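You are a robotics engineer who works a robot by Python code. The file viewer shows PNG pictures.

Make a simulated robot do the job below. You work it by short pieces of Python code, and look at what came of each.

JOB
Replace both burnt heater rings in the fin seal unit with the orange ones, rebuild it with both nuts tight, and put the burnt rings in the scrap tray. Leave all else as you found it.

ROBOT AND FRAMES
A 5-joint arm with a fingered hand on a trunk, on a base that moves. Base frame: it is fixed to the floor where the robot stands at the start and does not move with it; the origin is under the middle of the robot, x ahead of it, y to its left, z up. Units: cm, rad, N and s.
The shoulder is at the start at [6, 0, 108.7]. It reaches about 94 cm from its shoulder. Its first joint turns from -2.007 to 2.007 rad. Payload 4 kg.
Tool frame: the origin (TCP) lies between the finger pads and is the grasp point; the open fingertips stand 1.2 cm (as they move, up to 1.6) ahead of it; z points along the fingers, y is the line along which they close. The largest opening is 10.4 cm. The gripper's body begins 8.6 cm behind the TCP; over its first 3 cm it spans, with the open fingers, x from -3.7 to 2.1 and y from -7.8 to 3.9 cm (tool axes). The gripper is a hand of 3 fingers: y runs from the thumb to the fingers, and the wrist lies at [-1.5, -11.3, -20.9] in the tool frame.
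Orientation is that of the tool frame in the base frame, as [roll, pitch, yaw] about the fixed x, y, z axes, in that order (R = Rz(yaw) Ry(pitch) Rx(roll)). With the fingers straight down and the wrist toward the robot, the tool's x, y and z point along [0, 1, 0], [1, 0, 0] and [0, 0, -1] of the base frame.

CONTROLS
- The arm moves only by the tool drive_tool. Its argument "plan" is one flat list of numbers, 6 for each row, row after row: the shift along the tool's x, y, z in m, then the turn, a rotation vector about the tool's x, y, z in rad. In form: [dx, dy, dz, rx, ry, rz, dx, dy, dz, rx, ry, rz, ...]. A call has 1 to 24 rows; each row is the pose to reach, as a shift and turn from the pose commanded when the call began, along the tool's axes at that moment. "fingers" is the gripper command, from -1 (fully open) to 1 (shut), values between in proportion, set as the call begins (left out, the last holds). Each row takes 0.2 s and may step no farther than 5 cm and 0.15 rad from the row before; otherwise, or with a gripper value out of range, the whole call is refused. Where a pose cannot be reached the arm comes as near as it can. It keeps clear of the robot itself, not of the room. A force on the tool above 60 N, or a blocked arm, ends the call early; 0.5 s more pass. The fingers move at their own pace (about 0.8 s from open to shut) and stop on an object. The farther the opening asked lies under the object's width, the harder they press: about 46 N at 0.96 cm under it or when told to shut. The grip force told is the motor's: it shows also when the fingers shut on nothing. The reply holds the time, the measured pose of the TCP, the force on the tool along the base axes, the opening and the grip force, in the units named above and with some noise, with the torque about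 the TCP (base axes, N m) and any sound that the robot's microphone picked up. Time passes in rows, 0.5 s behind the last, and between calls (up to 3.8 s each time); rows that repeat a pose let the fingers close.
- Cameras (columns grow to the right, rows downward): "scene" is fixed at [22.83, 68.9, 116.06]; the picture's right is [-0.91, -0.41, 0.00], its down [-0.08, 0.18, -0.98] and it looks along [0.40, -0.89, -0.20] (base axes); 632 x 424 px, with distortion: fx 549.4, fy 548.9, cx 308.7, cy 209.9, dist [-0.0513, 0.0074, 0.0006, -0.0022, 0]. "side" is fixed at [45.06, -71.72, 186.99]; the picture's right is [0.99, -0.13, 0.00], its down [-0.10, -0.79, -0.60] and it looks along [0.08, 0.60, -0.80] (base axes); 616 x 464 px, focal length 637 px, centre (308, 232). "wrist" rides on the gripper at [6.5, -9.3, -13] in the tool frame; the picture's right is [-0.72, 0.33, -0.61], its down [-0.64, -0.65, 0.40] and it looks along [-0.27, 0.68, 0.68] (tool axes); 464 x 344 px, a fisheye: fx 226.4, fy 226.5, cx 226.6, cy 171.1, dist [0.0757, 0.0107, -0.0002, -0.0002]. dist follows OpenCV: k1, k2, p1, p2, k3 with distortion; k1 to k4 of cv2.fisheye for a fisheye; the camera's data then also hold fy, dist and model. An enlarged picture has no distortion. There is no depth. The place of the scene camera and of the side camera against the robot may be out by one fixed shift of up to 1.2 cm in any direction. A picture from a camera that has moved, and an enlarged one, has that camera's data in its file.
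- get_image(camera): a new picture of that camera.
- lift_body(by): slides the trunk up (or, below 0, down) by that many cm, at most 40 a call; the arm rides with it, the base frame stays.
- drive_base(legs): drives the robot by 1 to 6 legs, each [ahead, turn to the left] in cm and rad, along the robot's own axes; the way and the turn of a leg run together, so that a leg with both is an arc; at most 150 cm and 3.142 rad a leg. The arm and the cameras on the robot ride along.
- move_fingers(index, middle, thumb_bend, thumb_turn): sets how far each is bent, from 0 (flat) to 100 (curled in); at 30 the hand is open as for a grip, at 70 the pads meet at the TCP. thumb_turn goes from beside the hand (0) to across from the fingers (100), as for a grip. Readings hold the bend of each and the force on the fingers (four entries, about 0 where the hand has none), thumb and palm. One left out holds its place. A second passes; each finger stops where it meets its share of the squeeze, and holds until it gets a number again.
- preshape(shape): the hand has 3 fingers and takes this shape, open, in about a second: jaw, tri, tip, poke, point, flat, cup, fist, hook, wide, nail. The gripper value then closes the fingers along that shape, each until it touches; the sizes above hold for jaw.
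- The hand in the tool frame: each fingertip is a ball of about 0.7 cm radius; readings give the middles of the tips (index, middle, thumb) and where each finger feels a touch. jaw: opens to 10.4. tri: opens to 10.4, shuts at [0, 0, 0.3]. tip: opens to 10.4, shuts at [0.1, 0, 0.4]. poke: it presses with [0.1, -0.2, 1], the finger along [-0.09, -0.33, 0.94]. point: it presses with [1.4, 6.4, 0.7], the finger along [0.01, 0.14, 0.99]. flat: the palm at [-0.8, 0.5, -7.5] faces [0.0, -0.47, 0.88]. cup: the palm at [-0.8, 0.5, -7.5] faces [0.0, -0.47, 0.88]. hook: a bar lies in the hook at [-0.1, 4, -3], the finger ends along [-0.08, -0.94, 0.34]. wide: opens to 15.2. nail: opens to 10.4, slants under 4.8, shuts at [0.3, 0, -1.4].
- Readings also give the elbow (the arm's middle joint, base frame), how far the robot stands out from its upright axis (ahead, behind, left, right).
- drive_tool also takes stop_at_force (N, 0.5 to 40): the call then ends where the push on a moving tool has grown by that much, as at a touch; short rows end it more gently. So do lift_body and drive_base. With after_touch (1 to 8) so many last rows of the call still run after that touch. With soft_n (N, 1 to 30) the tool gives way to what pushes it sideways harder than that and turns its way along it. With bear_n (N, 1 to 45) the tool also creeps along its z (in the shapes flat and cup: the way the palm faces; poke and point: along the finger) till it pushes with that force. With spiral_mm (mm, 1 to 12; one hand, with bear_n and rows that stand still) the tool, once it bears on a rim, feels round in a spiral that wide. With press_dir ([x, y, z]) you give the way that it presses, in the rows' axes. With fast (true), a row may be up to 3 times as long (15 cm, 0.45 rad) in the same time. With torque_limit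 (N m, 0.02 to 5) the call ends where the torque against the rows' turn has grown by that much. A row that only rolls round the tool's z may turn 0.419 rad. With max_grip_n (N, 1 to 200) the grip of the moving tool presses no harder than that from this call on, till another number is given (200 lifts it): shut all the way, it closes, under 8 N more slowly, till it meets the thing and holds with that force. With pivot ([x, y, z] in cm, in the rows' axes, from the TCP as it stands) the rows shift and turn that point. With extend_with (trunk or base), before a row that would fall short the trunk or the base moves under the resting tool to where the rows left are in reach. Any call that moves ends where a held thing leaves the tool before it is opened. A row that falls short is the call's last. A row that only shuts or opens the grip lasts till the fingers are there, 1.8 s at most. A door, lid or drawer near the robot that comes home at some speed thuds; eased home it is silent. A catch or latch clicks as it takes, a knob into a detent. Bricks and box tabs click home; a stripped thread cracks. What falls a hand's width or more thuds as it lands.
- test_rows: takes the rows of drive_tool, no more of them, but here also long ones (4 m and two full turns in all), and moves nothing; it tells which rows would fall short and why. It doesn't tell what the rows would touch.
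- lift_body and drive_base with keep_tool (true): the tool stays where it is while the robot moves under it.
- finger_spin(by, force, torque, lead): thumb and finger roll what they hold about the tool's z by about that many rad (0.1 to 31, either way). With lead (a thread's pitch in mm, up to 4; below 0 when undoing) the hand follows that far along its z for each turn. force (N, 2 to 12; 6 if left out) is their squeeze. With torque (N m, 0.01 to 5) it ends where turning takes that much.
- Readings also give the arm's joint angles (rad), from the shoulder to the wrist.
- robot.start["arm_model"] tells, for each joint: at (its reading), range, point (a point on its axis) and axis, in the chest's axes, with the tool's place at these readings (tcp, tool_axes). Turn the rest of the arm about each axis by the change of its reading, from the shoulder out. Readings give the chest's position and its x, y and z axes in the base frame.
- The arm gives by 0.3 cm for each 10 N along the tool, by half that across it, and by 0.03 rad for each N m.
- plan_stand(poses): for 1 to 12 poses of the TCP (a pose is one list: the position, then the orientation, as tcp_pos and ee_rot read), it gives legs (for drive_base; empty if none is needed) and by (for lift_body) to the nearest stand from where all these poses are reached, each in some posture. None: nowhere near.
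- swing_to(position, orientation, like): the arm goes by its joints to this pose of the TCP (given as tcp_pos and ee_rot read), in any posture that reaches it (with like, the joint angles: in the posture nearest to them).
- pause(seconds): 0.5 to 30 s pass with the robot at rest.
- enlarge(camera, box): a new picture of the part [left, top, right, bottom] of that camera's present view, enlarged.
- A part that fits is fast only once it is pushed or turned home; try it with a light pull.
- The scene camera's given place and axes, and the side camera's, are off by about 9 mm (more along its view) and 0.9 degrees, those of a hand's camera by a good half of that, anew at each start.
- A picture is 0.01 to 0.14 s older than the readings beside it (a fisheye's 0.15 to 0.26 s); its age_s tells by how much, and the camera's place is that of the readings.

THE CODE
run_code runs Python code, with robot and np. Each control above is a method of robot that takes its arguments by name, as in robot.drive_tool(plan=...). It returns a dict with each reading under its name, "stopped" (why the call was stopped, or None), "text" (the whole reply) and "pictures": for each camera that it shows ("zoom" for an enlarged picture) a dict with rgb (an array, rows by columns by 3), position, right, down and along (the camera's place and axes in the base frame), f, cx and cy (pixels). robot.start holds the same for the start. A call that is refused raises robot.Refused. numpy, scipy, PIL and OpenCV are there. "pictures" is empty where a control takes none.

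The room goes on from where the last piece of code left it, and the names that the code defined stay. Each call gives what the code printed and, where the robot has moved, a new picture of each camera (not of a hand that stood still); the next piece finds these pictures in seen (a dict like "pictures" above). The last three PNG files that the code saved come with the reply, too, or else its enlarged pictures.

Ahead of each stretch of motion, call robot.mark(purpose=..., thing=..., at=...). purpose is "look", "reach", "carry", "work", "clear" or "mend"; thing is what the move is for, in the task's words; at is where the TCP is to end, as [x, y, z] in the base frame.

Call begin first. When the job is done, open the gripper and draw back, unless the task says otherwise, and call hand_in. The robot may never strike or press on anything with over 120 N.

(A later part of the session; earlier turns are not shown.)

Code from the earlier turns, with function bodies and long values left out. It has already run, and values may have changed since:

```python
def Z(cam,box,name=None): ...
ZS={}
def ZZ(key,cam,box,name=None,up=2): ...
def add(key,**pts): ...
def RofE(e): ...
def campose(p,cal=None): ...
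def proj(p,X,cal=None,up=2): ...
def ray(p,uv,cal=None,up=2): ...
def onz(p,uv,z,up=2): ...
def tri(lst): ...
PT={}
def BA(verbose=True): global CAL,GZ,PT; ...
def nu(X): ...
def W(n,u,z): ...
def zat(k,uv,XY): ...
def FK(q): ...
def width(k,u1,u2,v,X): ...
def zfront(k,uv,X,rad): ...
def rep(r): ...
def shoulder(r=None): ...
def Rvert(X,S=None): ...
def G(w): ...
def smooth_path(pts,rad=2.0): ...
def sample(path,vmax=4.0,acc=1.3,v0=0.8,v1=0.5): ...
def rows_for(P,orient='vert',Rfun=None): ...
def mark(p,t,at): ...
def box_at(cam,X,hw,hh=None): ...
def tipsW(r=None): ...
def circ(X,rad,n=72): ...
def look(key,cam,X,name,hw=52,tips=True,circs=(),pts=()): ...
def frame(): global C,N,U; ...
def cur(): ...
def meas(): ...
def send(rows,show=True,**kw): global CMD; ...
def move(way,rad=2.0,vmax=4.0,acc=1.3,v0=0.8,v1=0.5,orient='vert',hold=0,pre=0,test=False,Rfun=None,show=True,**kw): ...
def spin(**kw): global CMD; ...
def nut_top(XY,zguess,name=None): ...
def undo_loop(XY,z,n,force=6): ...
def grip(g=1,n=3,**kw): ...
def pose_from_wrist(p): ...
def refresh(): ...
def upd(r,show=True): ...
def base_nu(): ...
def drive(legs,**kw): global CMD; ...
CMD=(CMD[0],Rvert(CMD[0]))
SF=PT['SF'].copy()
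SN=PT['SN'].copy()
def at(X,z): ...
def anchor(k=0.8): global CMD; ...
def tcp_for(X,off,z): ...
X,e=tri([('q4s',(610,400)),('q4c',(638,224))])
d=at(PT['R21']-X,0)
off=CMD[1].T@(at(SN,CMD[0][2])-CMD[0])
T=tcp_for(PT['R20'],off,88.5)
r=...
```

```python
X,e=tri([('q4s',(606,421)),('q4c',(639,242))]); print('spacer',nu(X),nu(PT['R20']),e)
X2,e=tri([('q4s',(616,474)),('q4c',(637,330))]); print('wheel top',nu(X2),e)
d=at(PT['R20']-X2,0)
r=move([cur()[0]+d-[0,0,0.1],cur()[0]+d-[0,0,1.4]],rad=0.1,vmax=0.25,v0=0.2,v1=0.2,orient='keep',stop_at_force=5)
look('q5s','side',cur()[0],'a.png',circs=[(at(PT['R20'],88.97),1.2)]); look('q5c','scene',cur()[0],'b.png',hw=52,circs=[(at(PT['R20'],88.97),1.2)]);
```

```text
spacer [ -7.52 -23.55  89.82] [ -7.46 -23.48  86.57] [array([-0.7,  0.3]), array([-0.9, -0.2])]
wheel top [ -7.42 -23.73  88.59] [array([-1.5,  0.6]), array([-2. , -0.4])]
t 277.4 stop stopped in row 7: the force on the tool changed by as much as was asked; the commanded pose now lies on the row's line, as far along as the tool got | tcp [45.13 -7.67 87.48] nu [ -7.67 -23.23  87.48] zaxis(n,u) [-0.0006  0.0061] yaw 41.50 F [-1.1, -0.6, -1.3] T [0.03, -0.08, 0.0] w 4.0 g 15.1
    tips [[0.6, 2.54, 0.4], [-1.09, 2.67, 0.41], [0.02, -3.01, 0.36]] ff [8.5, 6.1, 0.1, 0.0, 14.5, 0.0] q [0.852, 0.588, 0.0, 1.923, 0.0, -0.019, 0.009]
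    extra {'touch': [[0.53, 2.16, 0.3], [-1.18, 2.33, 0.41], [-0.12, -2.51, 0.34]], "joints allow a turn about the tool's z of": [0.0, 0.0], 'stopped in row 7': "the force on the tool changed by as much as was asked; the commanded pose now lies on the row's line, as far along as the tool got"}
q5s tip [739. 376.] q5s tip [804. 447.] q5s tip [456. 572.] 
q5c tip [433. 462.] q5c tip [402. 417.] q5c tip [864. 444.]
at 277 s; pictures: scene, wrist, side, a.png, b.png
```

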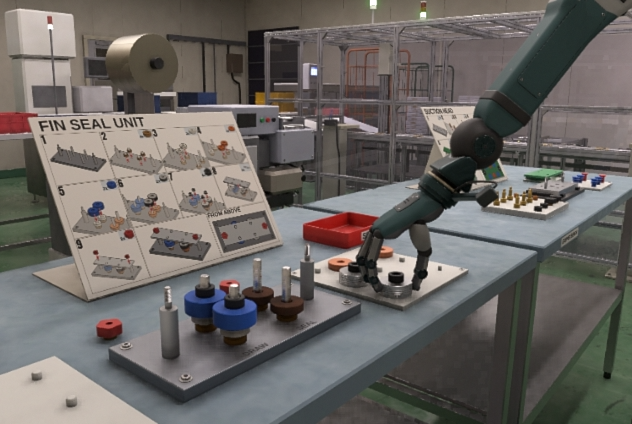

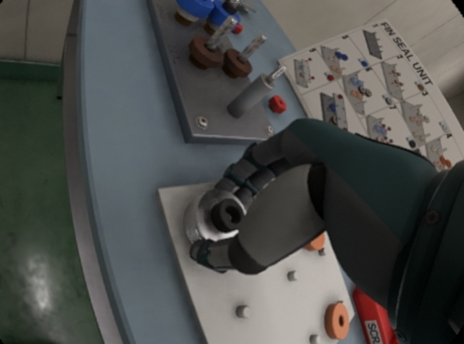

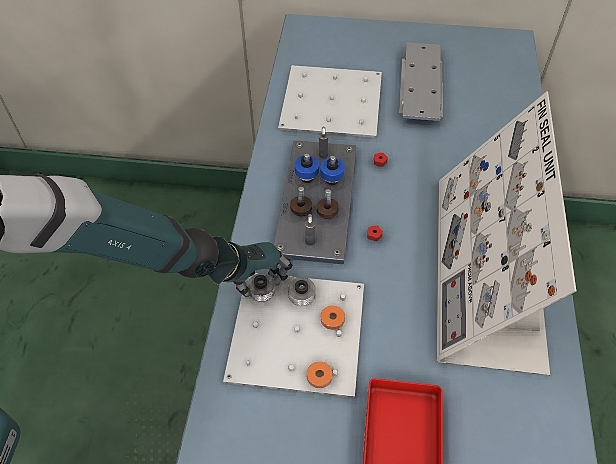

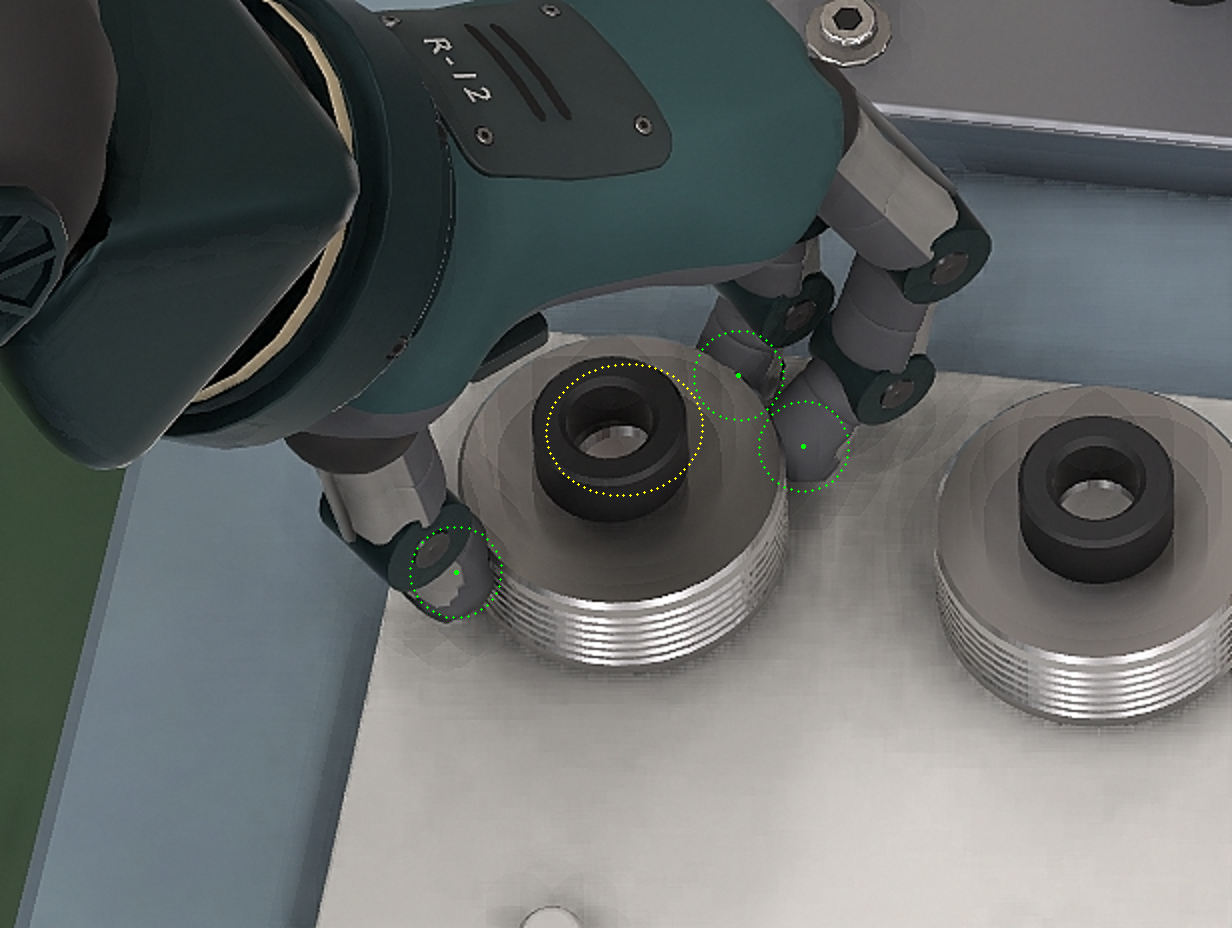

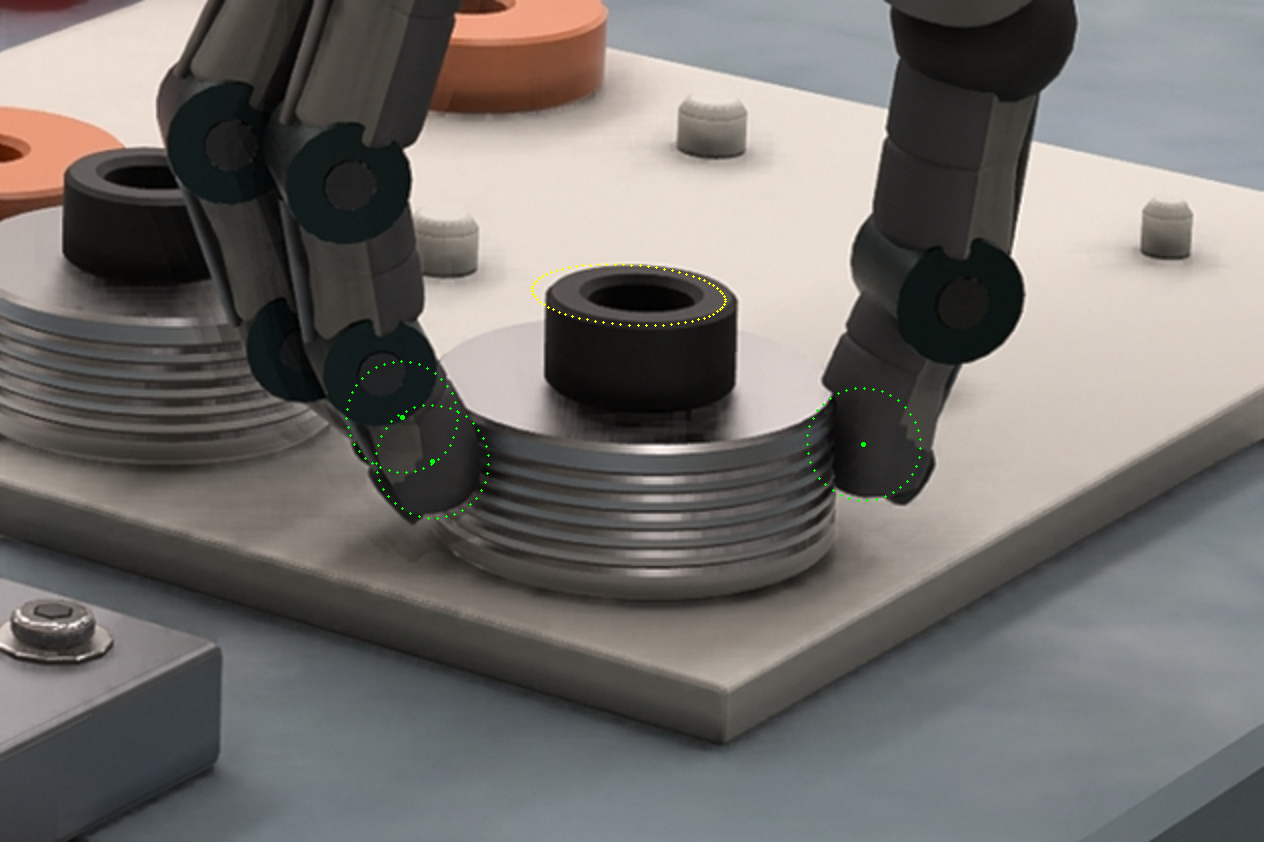

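```python
mark('clear','near seal wheel',cur()[0]+[0,0,10])
r=grip(G(6.0),1)
mark('reach','far burnt ring',at(SF,88.75))
r=move([at(cur()[0],98.3),at(SF,98.3),at(SF,90.6)],rad=4,v1=0.4)
anchor(0.5)
r=move([at(SF,90.0),at(SF,88.75)],rad=0.3,vmax=0.5,v0=0.5,v1=0.3,stop_at_force=4,fingers=G(5.6))
if not r['stopped']:
    r=grip(1,2,max_grip_n=12)
look('q6s','side',at(SF,90),'a.png'); look('q6c','scene',at(SF,90),'b.png',hw=56);
```

```text
t 278.4 stop None | tcp [45.14 -7.68 87.48] nu [ -7.66 -23.24  87.48] zaxis(n,u) [-0.0006  0.0061] yaw 41.50 F [0.4, 0.2, -0.9] T [-0.02, -0.01, 0.05] w 6.07 g 0.0
    tips [[0.64, 3.66, 0.49], [-1.08, 3.71, 0.42], [-0.01, -3.91, 0.29]] ff [0.0, 0.0, 0.0, 0.0, 0.0, 0.1] q [0.852, 0.588, 0.0, 1.922, 0.0, -0.017, 0.009]
    extra {'mean force': [-0.4, 0.01, -0.08], "joints allow a turn about the tool's z of": [0.0, 0.0]}
    meas-cmd (n,u,z) [ 0.01 -0.01  0.  ] rot [0. 0. 0.]
t 281.1 stop None | tcp [60.04  7.81 90.64] nu [ 2.66 -4.38 90.64] zaxis(n,u) [-0.0011  0.0018] yaw 47.23 F [0.4, 0.1, 0.0] T [0.01, -0.01, -0.04] w 6.03 g 0.1
    tips [[0.57, 3.84, 0.39], [-1.08, 3.71, 0.42], [-0.01, -3.82, 0.24]] ff [0.0, 0.0, 0.1, 0.0, 0.0, 0.0] q [0.761, 1.108, 0.0, 0.819, 0.0, 0.567, 0.002]
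    extra {"joints allow a turn about the tool's z of": [0.0, 0.0]}
    meas-cmd (n,u,z) [0.02 0.07 0.04] rot [-0.0006  0.002  -0.0013]
t 282.4 stop None | tcp [59.96  7.68 88.64] nu [ 2.62 -4.53 88.64] zaxis(n,u) [0.0011 0.0012] yaw 47.11 F [0.2, 0.4, 0.3] T [-0.03, 0.03, -0.03] w 5.46 g 0.0
    tips [[0.67, 3.48, 0.38], [-1.08, 3.49, 0.42], [0.02, -3.49, 0.3]] ff [0.1, 0.0, 0.0, 0.0, 0.0, 0.0] q [0.761, 1.134, 0.0, 0.824, 0.0, 0.536, 0.0]
    extra {"joints allow a turn about the tool's z of": [0.0, 0.0]}
    meas-cmd (n,u,z) [-0.02 -0.07 -0.11] rot [-0.0016 -0.      0.0007]
t 284.1 stop None | tcp [59.95  7.69 88.62] nu [ 2.61 -4.52 88.62] zaxis(n,u) [0.0011 0.0012] yaw 47.11 F [-0.1, 0.1, 0.3] T [0.02, 0.0, 0.03] w 3.71 g 8.7
    tips [[0.63, 2.61, 0.41], [-1.19, 2.5, 0.43], [-0.01, -2.69, 0.34]] ff [4.3, 2.7, 0.0, 0.0, 6.9, 0.1] q [0.761, 1.134, 0.0, 0.824, 0.0, 0.536, 0.0]
    extra {'mean force': [0.16, 0.14, 0.23], 'touch': [[0.35, 2.13, 0.37], [-0.92, 2.06, 0.39], [-0.01, -2.18, 0.33]], "joints allow a turn about the tool's z of": [0.0, 0.0]}
    meas-cmd (n,u,z) [-0.03 -0.07 -0.13] rot [-0.0016 -0.      0.0007]
q6s tip [700. 433.] q6s tip [767. 499.] q6s tip [489. 610.] 
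q6c tip [427. 583.] q6c tip [436. 530.] q6c tip [865. 543.]
at 284 s; pictures: scene, wrist, side, a.png, b.png
```

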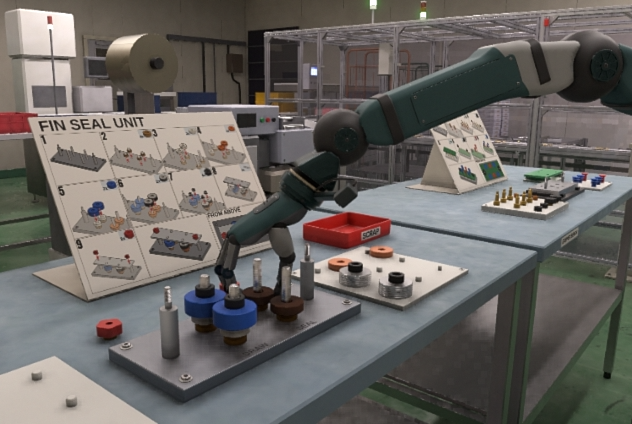

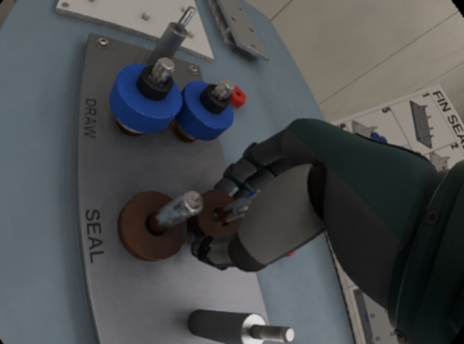

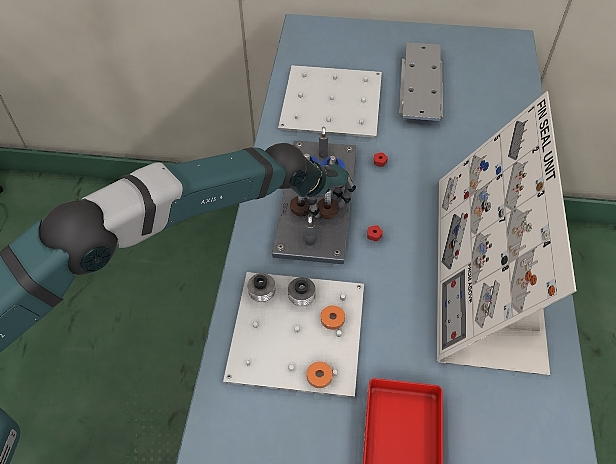

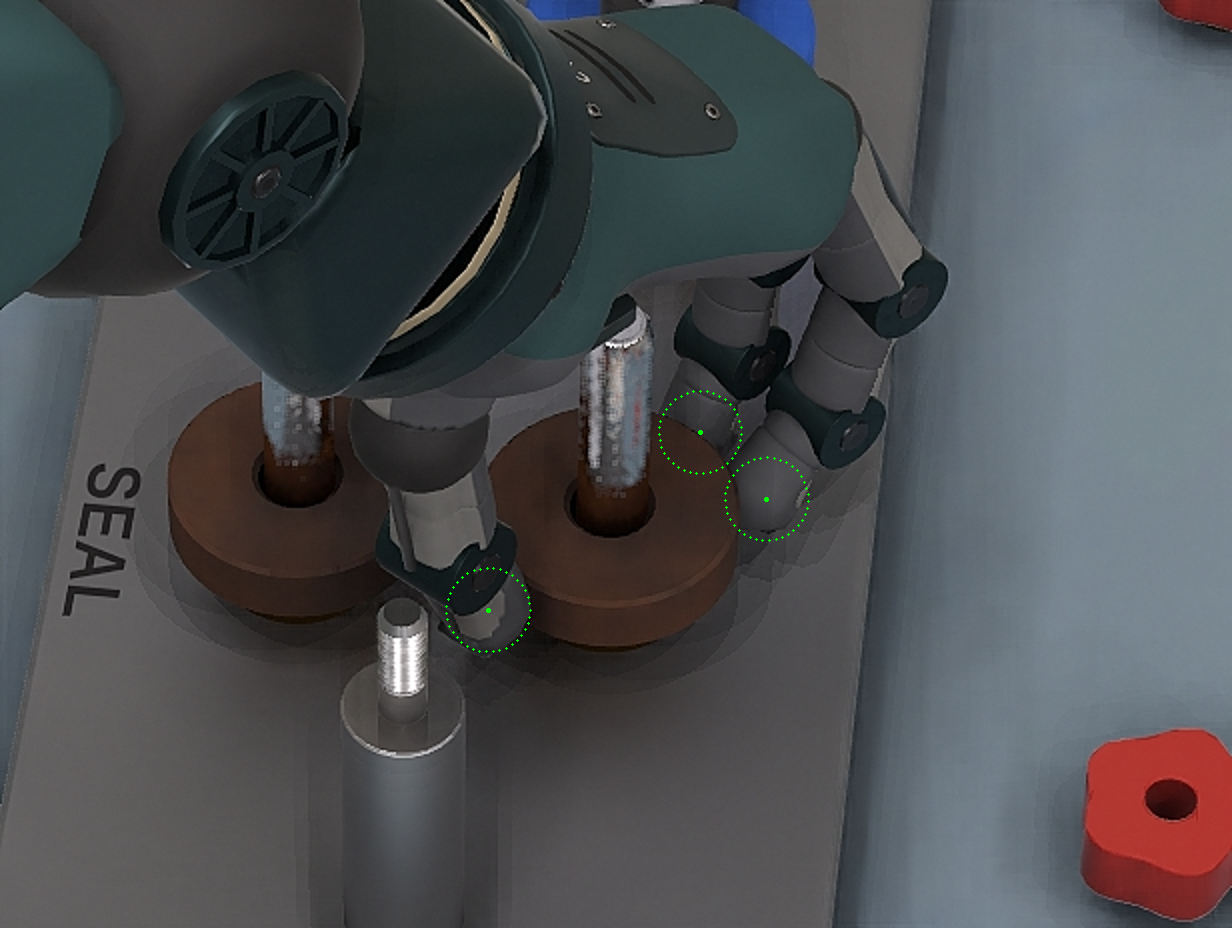

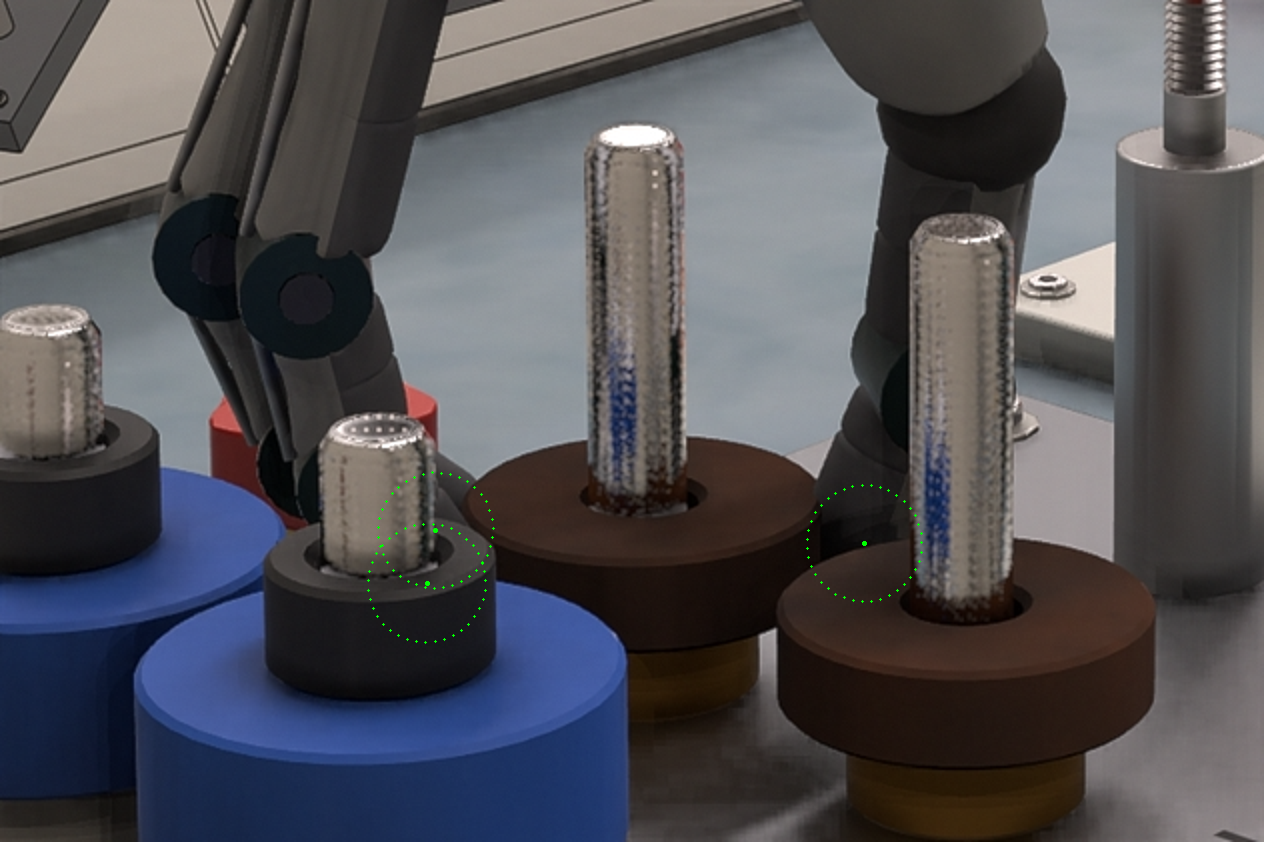

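```python
print('tray corners',[nu(tri([('t2',a),('h8c',b)])[0]) for a,b in [((905,215),(580,275)),((250,140),(1100,385))]])
T=W(18.9,-46,88.0)
mark('carry','far burnt ring',at(T,86.7))
r=move([cur()[0]+[0,0,7.6]],vmax=0.5,v0=0.3,v1=0.5,orient='keep',stop_at_force=8)
if not r['stopped'] and r['grasp_force']>8 and r['gripper_width']>3.0:
    r=move([at(cur()[0],97.5),at(T,96),at(T,87.6)],rad=[1.5,5],v1=0.4)
look('q7s','side',cur()[0],'a.png',hw=70); look('q7c','scene',cur()[0],'b.png',hw=56);
```

```text
tray corners [array([ 24.87, -40.19,  88.52]), array([ 13.52, -40.1 ,  88.49])]
t 287.8 stop None | tcp [60.07  7.65 96.42] nu [ 2.73 -4.53 96.42] zaxis(n,u) [0.0011 0.0012] yaw 47.11 F [0.4, 0.2, -1.0] T [-0.01, -0.01, -0.07] w 3.53 g 11.9
    tips [[0.71, 2.55, 0.37], [-1.12, 2.36, 0.4], [-0.01, -2.69, 0.34]] ff [7.4, 4.5, 0.0, 0.1, 11.5, 0.1] q [0.763, 1.051, 0.0, 0.766, 0.0, 0.677, 0.0]
    extra {'touch': [[0.55, 2.16, 0.38], [-0.73, 2.08, 0.34], [0.0, -2.2, 0.27]], "joints allow a turn about the tool's z of": [0.0, 0.0]}
    meas-cmd (n,u,z) [ 0.1  -0.08  0.07] rot [-0.0016 -0.      0.0007]
t 291.4 stop None | tcp [ 64.71 -36.5   87.91] nu [ 18.78 -45.92  87.91] zaxis(n,u) [0.0001 0.0021] yaw 12.62 F [0.1, -0.6, 0.5] T [-0.05, 0.0, 0.0] w 3.53 g 13.2
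    tips [[0.71, 2.55, 0.37], [-1.12, 2.36, 0.4], [-0.01, -2.69, 0.34]] ff [7.4, 4.7, 0.0, 0.1, 11.3, 0.1] q [1.365, 0.873, 0.0, 1.356, 0.0, 0.265, 0.0]
    extra {'touch': [[0.46, 2.04, 0.47], [-0.79, 2.0, 0.4], [-0.02, -2.21, 0.3]], "joints allow a turn about the tool's z of": [0.0, 0.0]}
    meas-cmd (n,u,z) [-0.12  0.08  0.31] rot [-0.0006  0.002  -0.0022]
q7s tip [740. 489.] q7s tip [750. 589.] q7s tip [463. 555.] 
q7c tip [492. 419.] q7c tip [542. 402.] q7c tip [763. 443.]
at 291 s; pictures: scene, wrist, side, a.png, b.png
```

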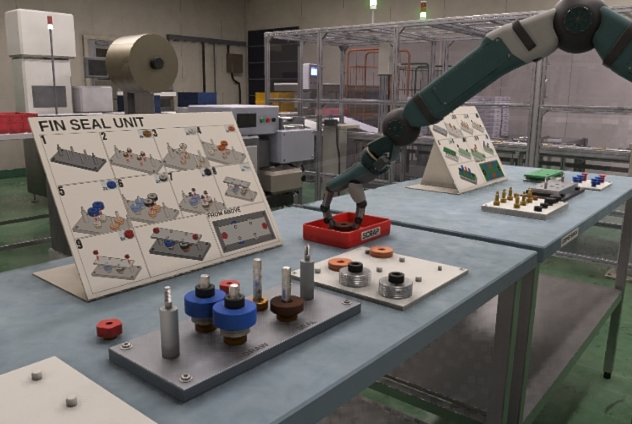

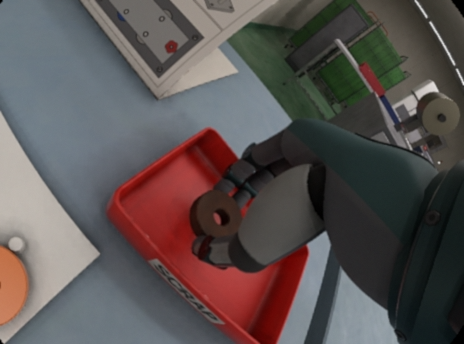

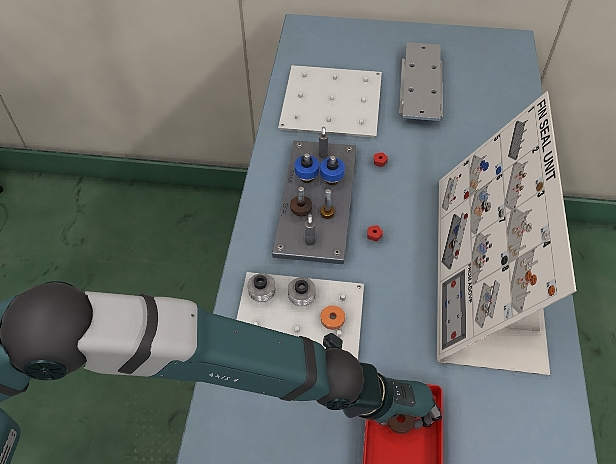

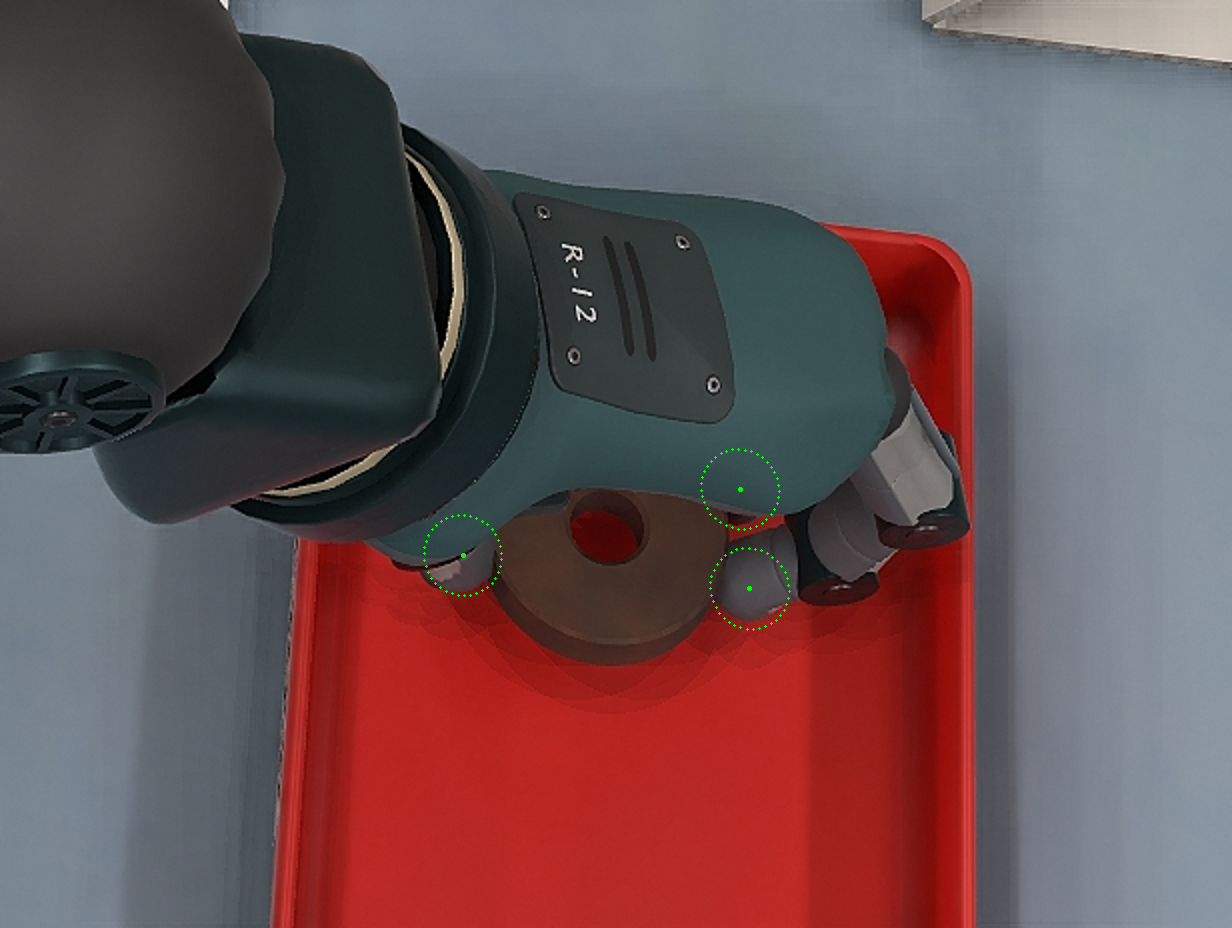

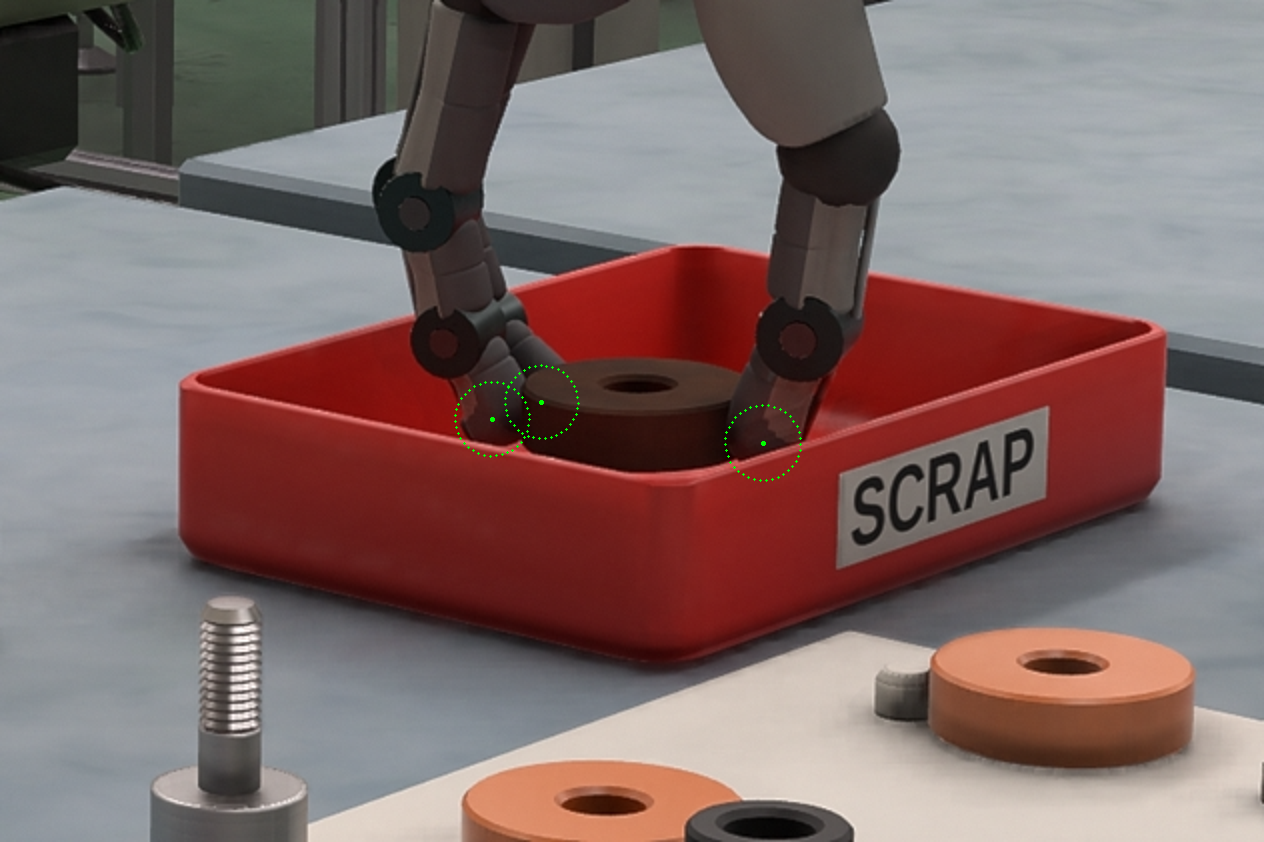

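```python
anchor(0.5)
r=move([at(cur()[0],86.5)],vmax=0.4,v0=0.4,v1=0.25,stop_at_force=2.5)
mark('clear','far burnt ring',cur()[0]+[0,0,9])
r=grip(G(5.4),1)
mark('reach','near burnt ring',at(SN,88.75))
r=move([at(cur()[0],97.5),at(SN,98.8),at(SN,90.6)],rad=[5,4],v1=0.4,vmax=4.5,fingers=G(5.8))
anchor(0.5)
r=move([at(SN,90.0),at(SN,88.8)],rad=0.3,vmax=0.5,v0=0.5,v1=0.3,stop_at_force=4)
if not r['stopped']:
    r=grip(1,2,max_grip_n=12)
look('q6s','side',at(SN,90),'a.png'); look('q6c','scene',at(SN,90),'b.png',hw=56);
```

```text
t 292.5 stop None | tcp [ 64.77 -36.8   86.65] nu [ 18.91 -46.2   86.65] zaxis(n,u) [0.0025 0.0006] yaw 12.62 F [0.2, 0.9, 0.6] T [0.02, 0.04, 0.0] w 3.53 g 12.1
    tips [[0.71, 2.55, 0.37], [-1.12, 2.36, 0.4], [-0.01, -2.69, 0.34]] ff [7.9, 4.7, 0.0, 0.1, 11.4, 0.1] q [1.367, 0.895, 0.0, 1.356, 0.0, 0.241, -0.002]
    extra {'touch': [[0.48, 2.13, 0.42], [-0.78, 2.01, 0.43], [0.06, -2.22, 0.35]], "joints allow a turn about the tool's z of": [0.0, 0.0]}
    meas-cmd (n,u,z) [ 0.07 -0.24  0.15] rot [-0.0026  0.     -0.0012]
t 293.8 stop None | tcp [ 64.75 -36.8   86.63] nu [ 18.89 -46.2   86.63] zaxis(n,u) [0.0025 0.0006] yaw 12.62 F [-0.2, 0.2, 1.9] T [0.01, 0.07, 0.01] w 5.74 g 12.0
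    tips [[0.57, 3.79, 0.4], [-1.09, 3.79, 0.4], [-0.06, -3.45, 0.29]] ff [0.2, 0.3, 0.0, 0.1, 1.9, 0.0] q [1.367, 0.897, 0.0, 1.356, 0.0, 0.241, -0.002]
    extra {'mean force': [-0.34, -0.06, 1.9], 'touch': [None, None, [0.38, -3.85, 1.19]], "joints allow a turn about the tool's z of": [0.0, 0.0]}
    meas-cmd (n,u,z) [ 0.06 -0.24  0.13] rot [-0.0026  0.     -0.0012]
t 297.8 stop None | tcp [54.95  9.15 90.48] nu [-2.6  -4.42 90.48] zaxis(n,u) [0.0032 0.0007] yaw 50.26 F [-0.8, 0.0, -0.2] T [0.01, 0.0, 0.01] w 5.56 g 0.0
    tips [[0.57, 3.6, 0.35], [-1.15, 3.6, 0.41], [0.04, -3.6, 0.29]] ff [0.0, 0.1, 0.0, 0.1, 0.0, 0.0] q [0.71, 0.972, 0.0, 1.087, 0.0, 0.436, -0.005]
    extra {"joints allow a turn about the tool's z of": [0.0, 0.0]}
    meas-cmd (n,u,z) [ 0.06  0.03 -0.12] rot [-0.0026 -0.002  -0.0022]
t 299.1 stop None | tcp [55.03  9.12 88.8 ] nu [-2.52 -4.43 88.8 ] zaxis(n,u) [ 0.0019 -0.0008] yaw 50.26 F [0.5, 0.3, -0.5] T [-0.02, 0.0, -0.01] w 5.56 g 0.0
    tips [[0.57, 3.6, 0.35], [-1.15, 3.6, 0.41], [0.04, -3.6, 0.29]] ff [0.0, 0.0, 0.0, 0.1, 0.0, 0.0] q [0.71, 1.0, 0.0, 1.087, 0.0, 0.408, -0.005]
    extra {"joints allow a turn about the tool's z of": [0.0, 0.0]}
    meas-cmd (n,u,z) [0.14 0.02 0.  ] rot [-0.0006 -0.002  -0.0021]
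t 300.4 stop None | tcp [54.94  8.92 88.67] nu [-2.55 -4.65 88.67] zaxis(n,u) [ 0.0019 -0.0008] yaw 50.26 F [-0.6, -1.4, 0.3] T [-0.03, 0.0, -0.01] w 3.8 g 8.5
    tips [[0.57, 2.56, 0.48], [-1.1, 2.46, 0.35], [0.02, -2.68, 0.28]] ff [5.1, 2.2, 0.1, 0.0, 7.7, 0.0] q [0.71, 1.0, 0.0, 1.089, 0.0, 0.407, -0.005]
    extra {'mean force': [-0.15, 0.02, -0.02], 'touch': [[0.41, 2.14, 0.45], [-0.79, 2.08, 0.43], [0.07, -2.05, 0.29]], "joints allow a turn about the tool's z of": [0.0, 0.0]}
    meas-cmd (n,u,z) [ 0.11 -0.2  -0.13] rot [-0.0006 -0.002  -0.0021]
q6s tip [712. 447.] q6s tip [775. 500.] q6s tip [507. 623.] 
q6c tip [426. 593.] q6c tip [419. 528.] q6c tip [867. 532.]
at 300 s; pictures: scene, wrist, side, a.png, b.png
```

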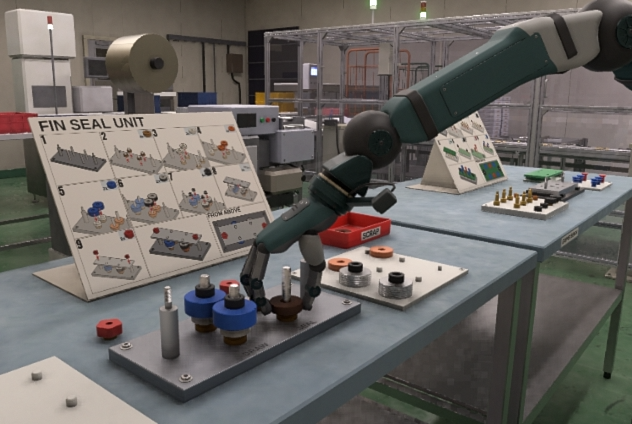

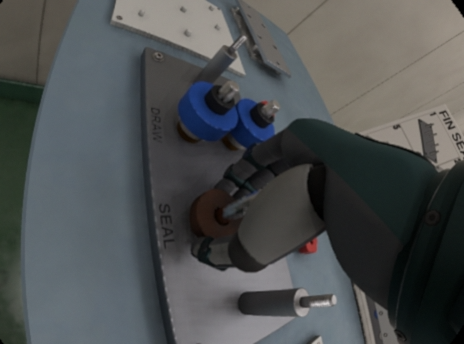

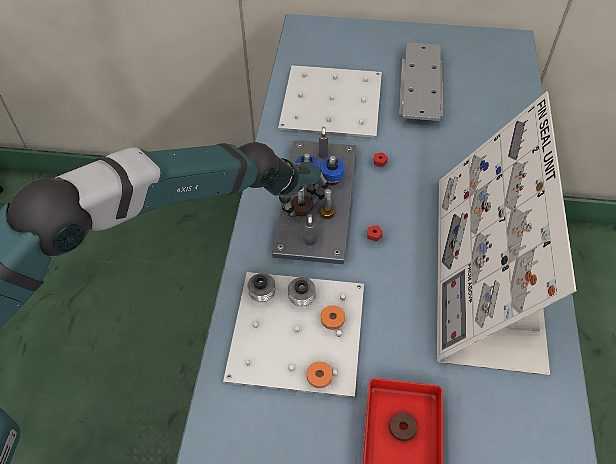

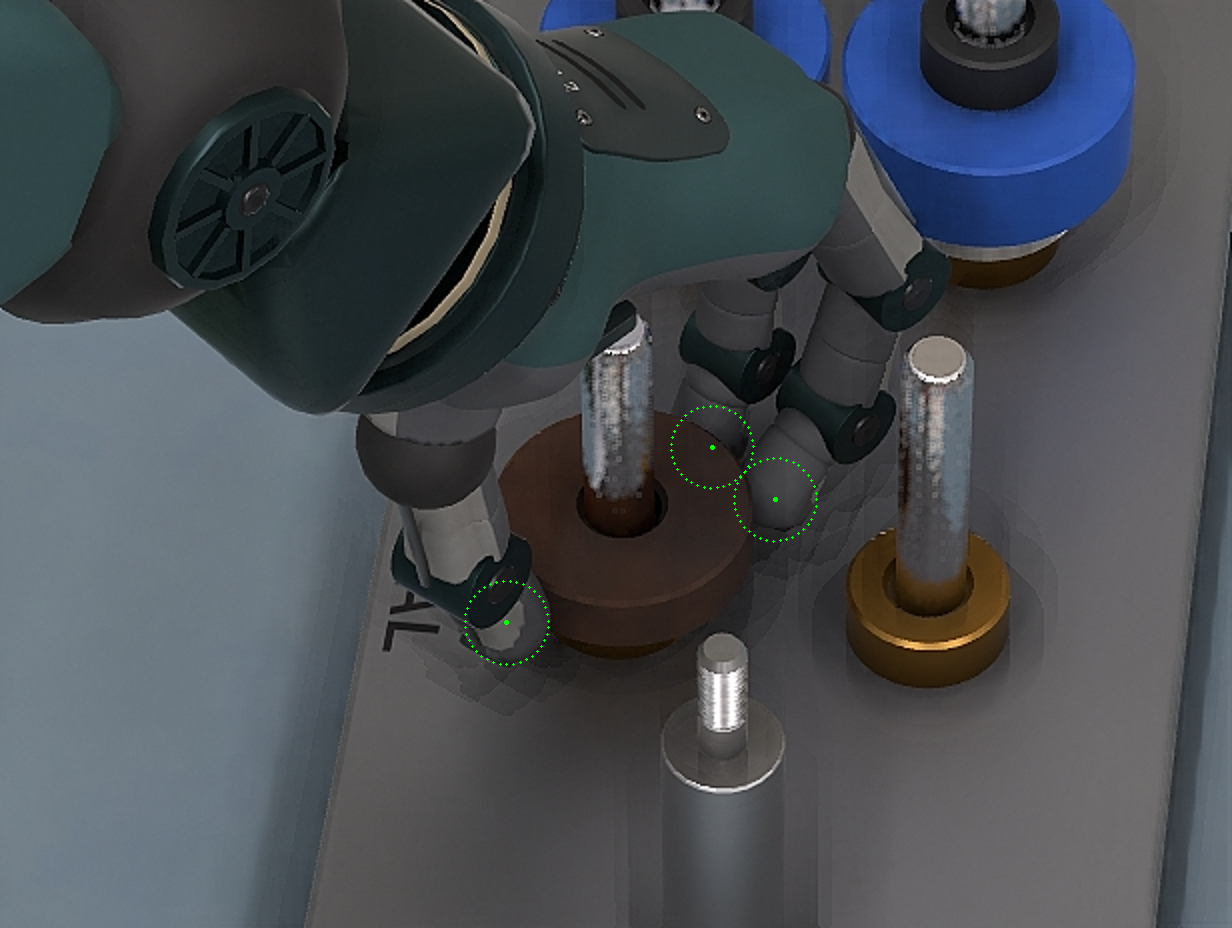

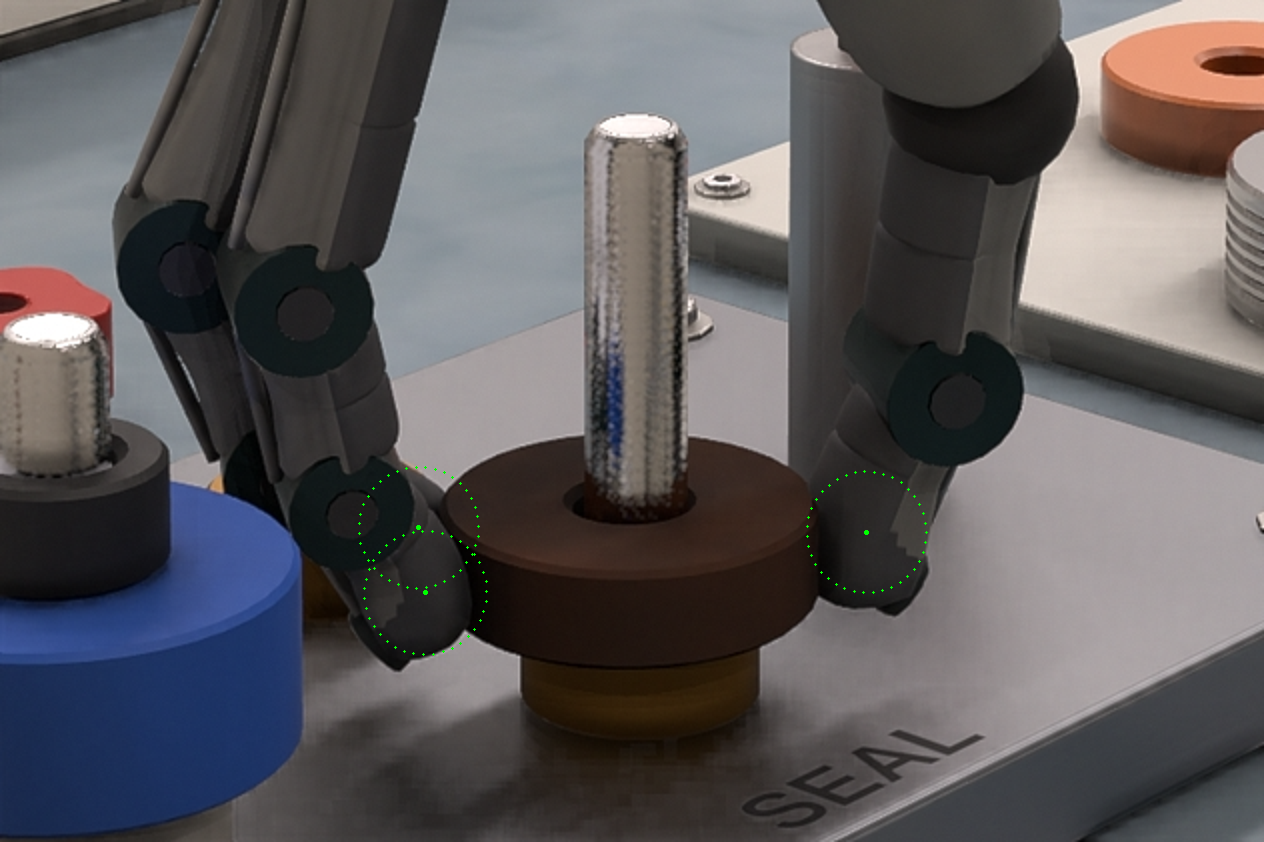

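```python
print('tray far corner',nu(onz(ZS['q7c'],(1160,327),88.5)))
T=W(18.9,-52.0,88.0)
mark('carry','near burnt ring',at(T,86.8))
r=move([cur()[0]+[0,0,7.9]],vmax=0.5,v0=0.3,v1=0.5,orient='keep',stop_at_force=8)
if not r['stopped'] and r['grasp_force']>8 and r['gripper_width']>3.0:
    r=move([at(cur()[0],98),at(T,96),at(T,87.6)],rad=[1.5,5],v1=0.4,vmax=4.4)
    anchor(0.5)
    r=move([at(cur()[0],86.7)],vmax=0.4,v0=0.4,v1=0.25,stop_at_force=2.5)
look('q7s','side',cur()[0],'a.png',hw=70); look('o0s','side',PT['O2'],'b.png',hw=52,tips=False);
```

```text
tray far corner [ 13.66 -56.39  88.5 ]
t 304.0 stop None | tcp [54.84  9.1  96.5 ] nu [-2.7 -4.5 96.5] zaxis(n,u) [0.0032 0.0007] yaw 50.26 F [-0.5, -0.7, -0.5] T [0.01, -0.02, -0.05] w 3.71 g 12.3
    tips [[0.57, 2.56, 0.48], [-1.1, 2.46, 0.35], [0.09, -2.53, 0.3]] ff [7.2, 3.5, 0.0, 0.0, 10.0, 0.0] q [0.71, 0.892, 0.0, 1.056, 0.0, 0.546, -0.005]
    extra {'touch': [[0.46, 2.16, 0.42], [-0.81, 2.07, 0.47], [0.06, -2.09, 0.3]], "joints allow a turn about the tool's z of": [0.0, 0.0]}
    meas-cmd (n,u,z) [-0.04 -0.05 -0.2 ] rot [-0.0026 -0.002  -0.0022]
t 307.9 stop None | tcp [ 63.12 -42.5   87.88] nu [ 18.81 -52.13  87.88] zaxis(n,u) [ 0.0048 -0.0014] yaw 7.75 F [0.0, 0.2, 0.3] T [-0.03, -0.01, 0.01] w 3.69 g 11.8
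    tips [[0.59, 2.46, 0.41], [-1.1, 2.46, 0.35], [-0.03, -2.61, 0.24]] ff [6.8, 3.5, 0.1, 0.0, 9.5, 0.1] q [1.454, 0.843, 0.0, 1.421, 0.0, 0.23, -0.007]
    extra {'touch': [[0.5, 2.11, 0.46], [-0.79, 2.05, 0.4], [0.09, -2.2, 0.33]], "joints allow a turn about the tool's z of": [0.0, 0.0]}
    meas-cmd (n,u,z) [-0.09 -0.13  0.28] rot [-0.0046 -0.002  -0.0021]
t 308.8 stop None | tcp [ 63.03 -42.72  86.72] nu [ 18.78 -52.37  86.72] zaxis(n,u) [ 0.0051 -0.0033] yaw 7.75 F [0.9, -0.1, -0.7] T [-0.01, -0.03, 0.02] w 3.69 g 11.4
    tips [[0.59, 2.46, 0.41], [-1.1, 2.46, 0.35], [-0.03, -2.61, 0.24]] ff [6.8, 3.7, 0.0, 0.0, 9.8, 0.1] q [1.454, 0.86, 0.0, 1.422, 0.0, 0.209, -0.007]
    extra {'touch': [[0.47, 2.1, 0.39], [-0.85, 2.16, 0.39], [-0.14, -2.04, 0.31]], "joints allow a turn about the tool's z of": [0.0, 0.0]}
    meas-cmd (n,u,z) [-0.07 -0.3   0.02] rot [-0.0046 -0.004  -0.0028]
q7s tip [743. 884.] q7s tip [755. 981.] q7s tip [460. 922.]
at 309 s; pictures: scene, wrist, side, a.png, b.png
```

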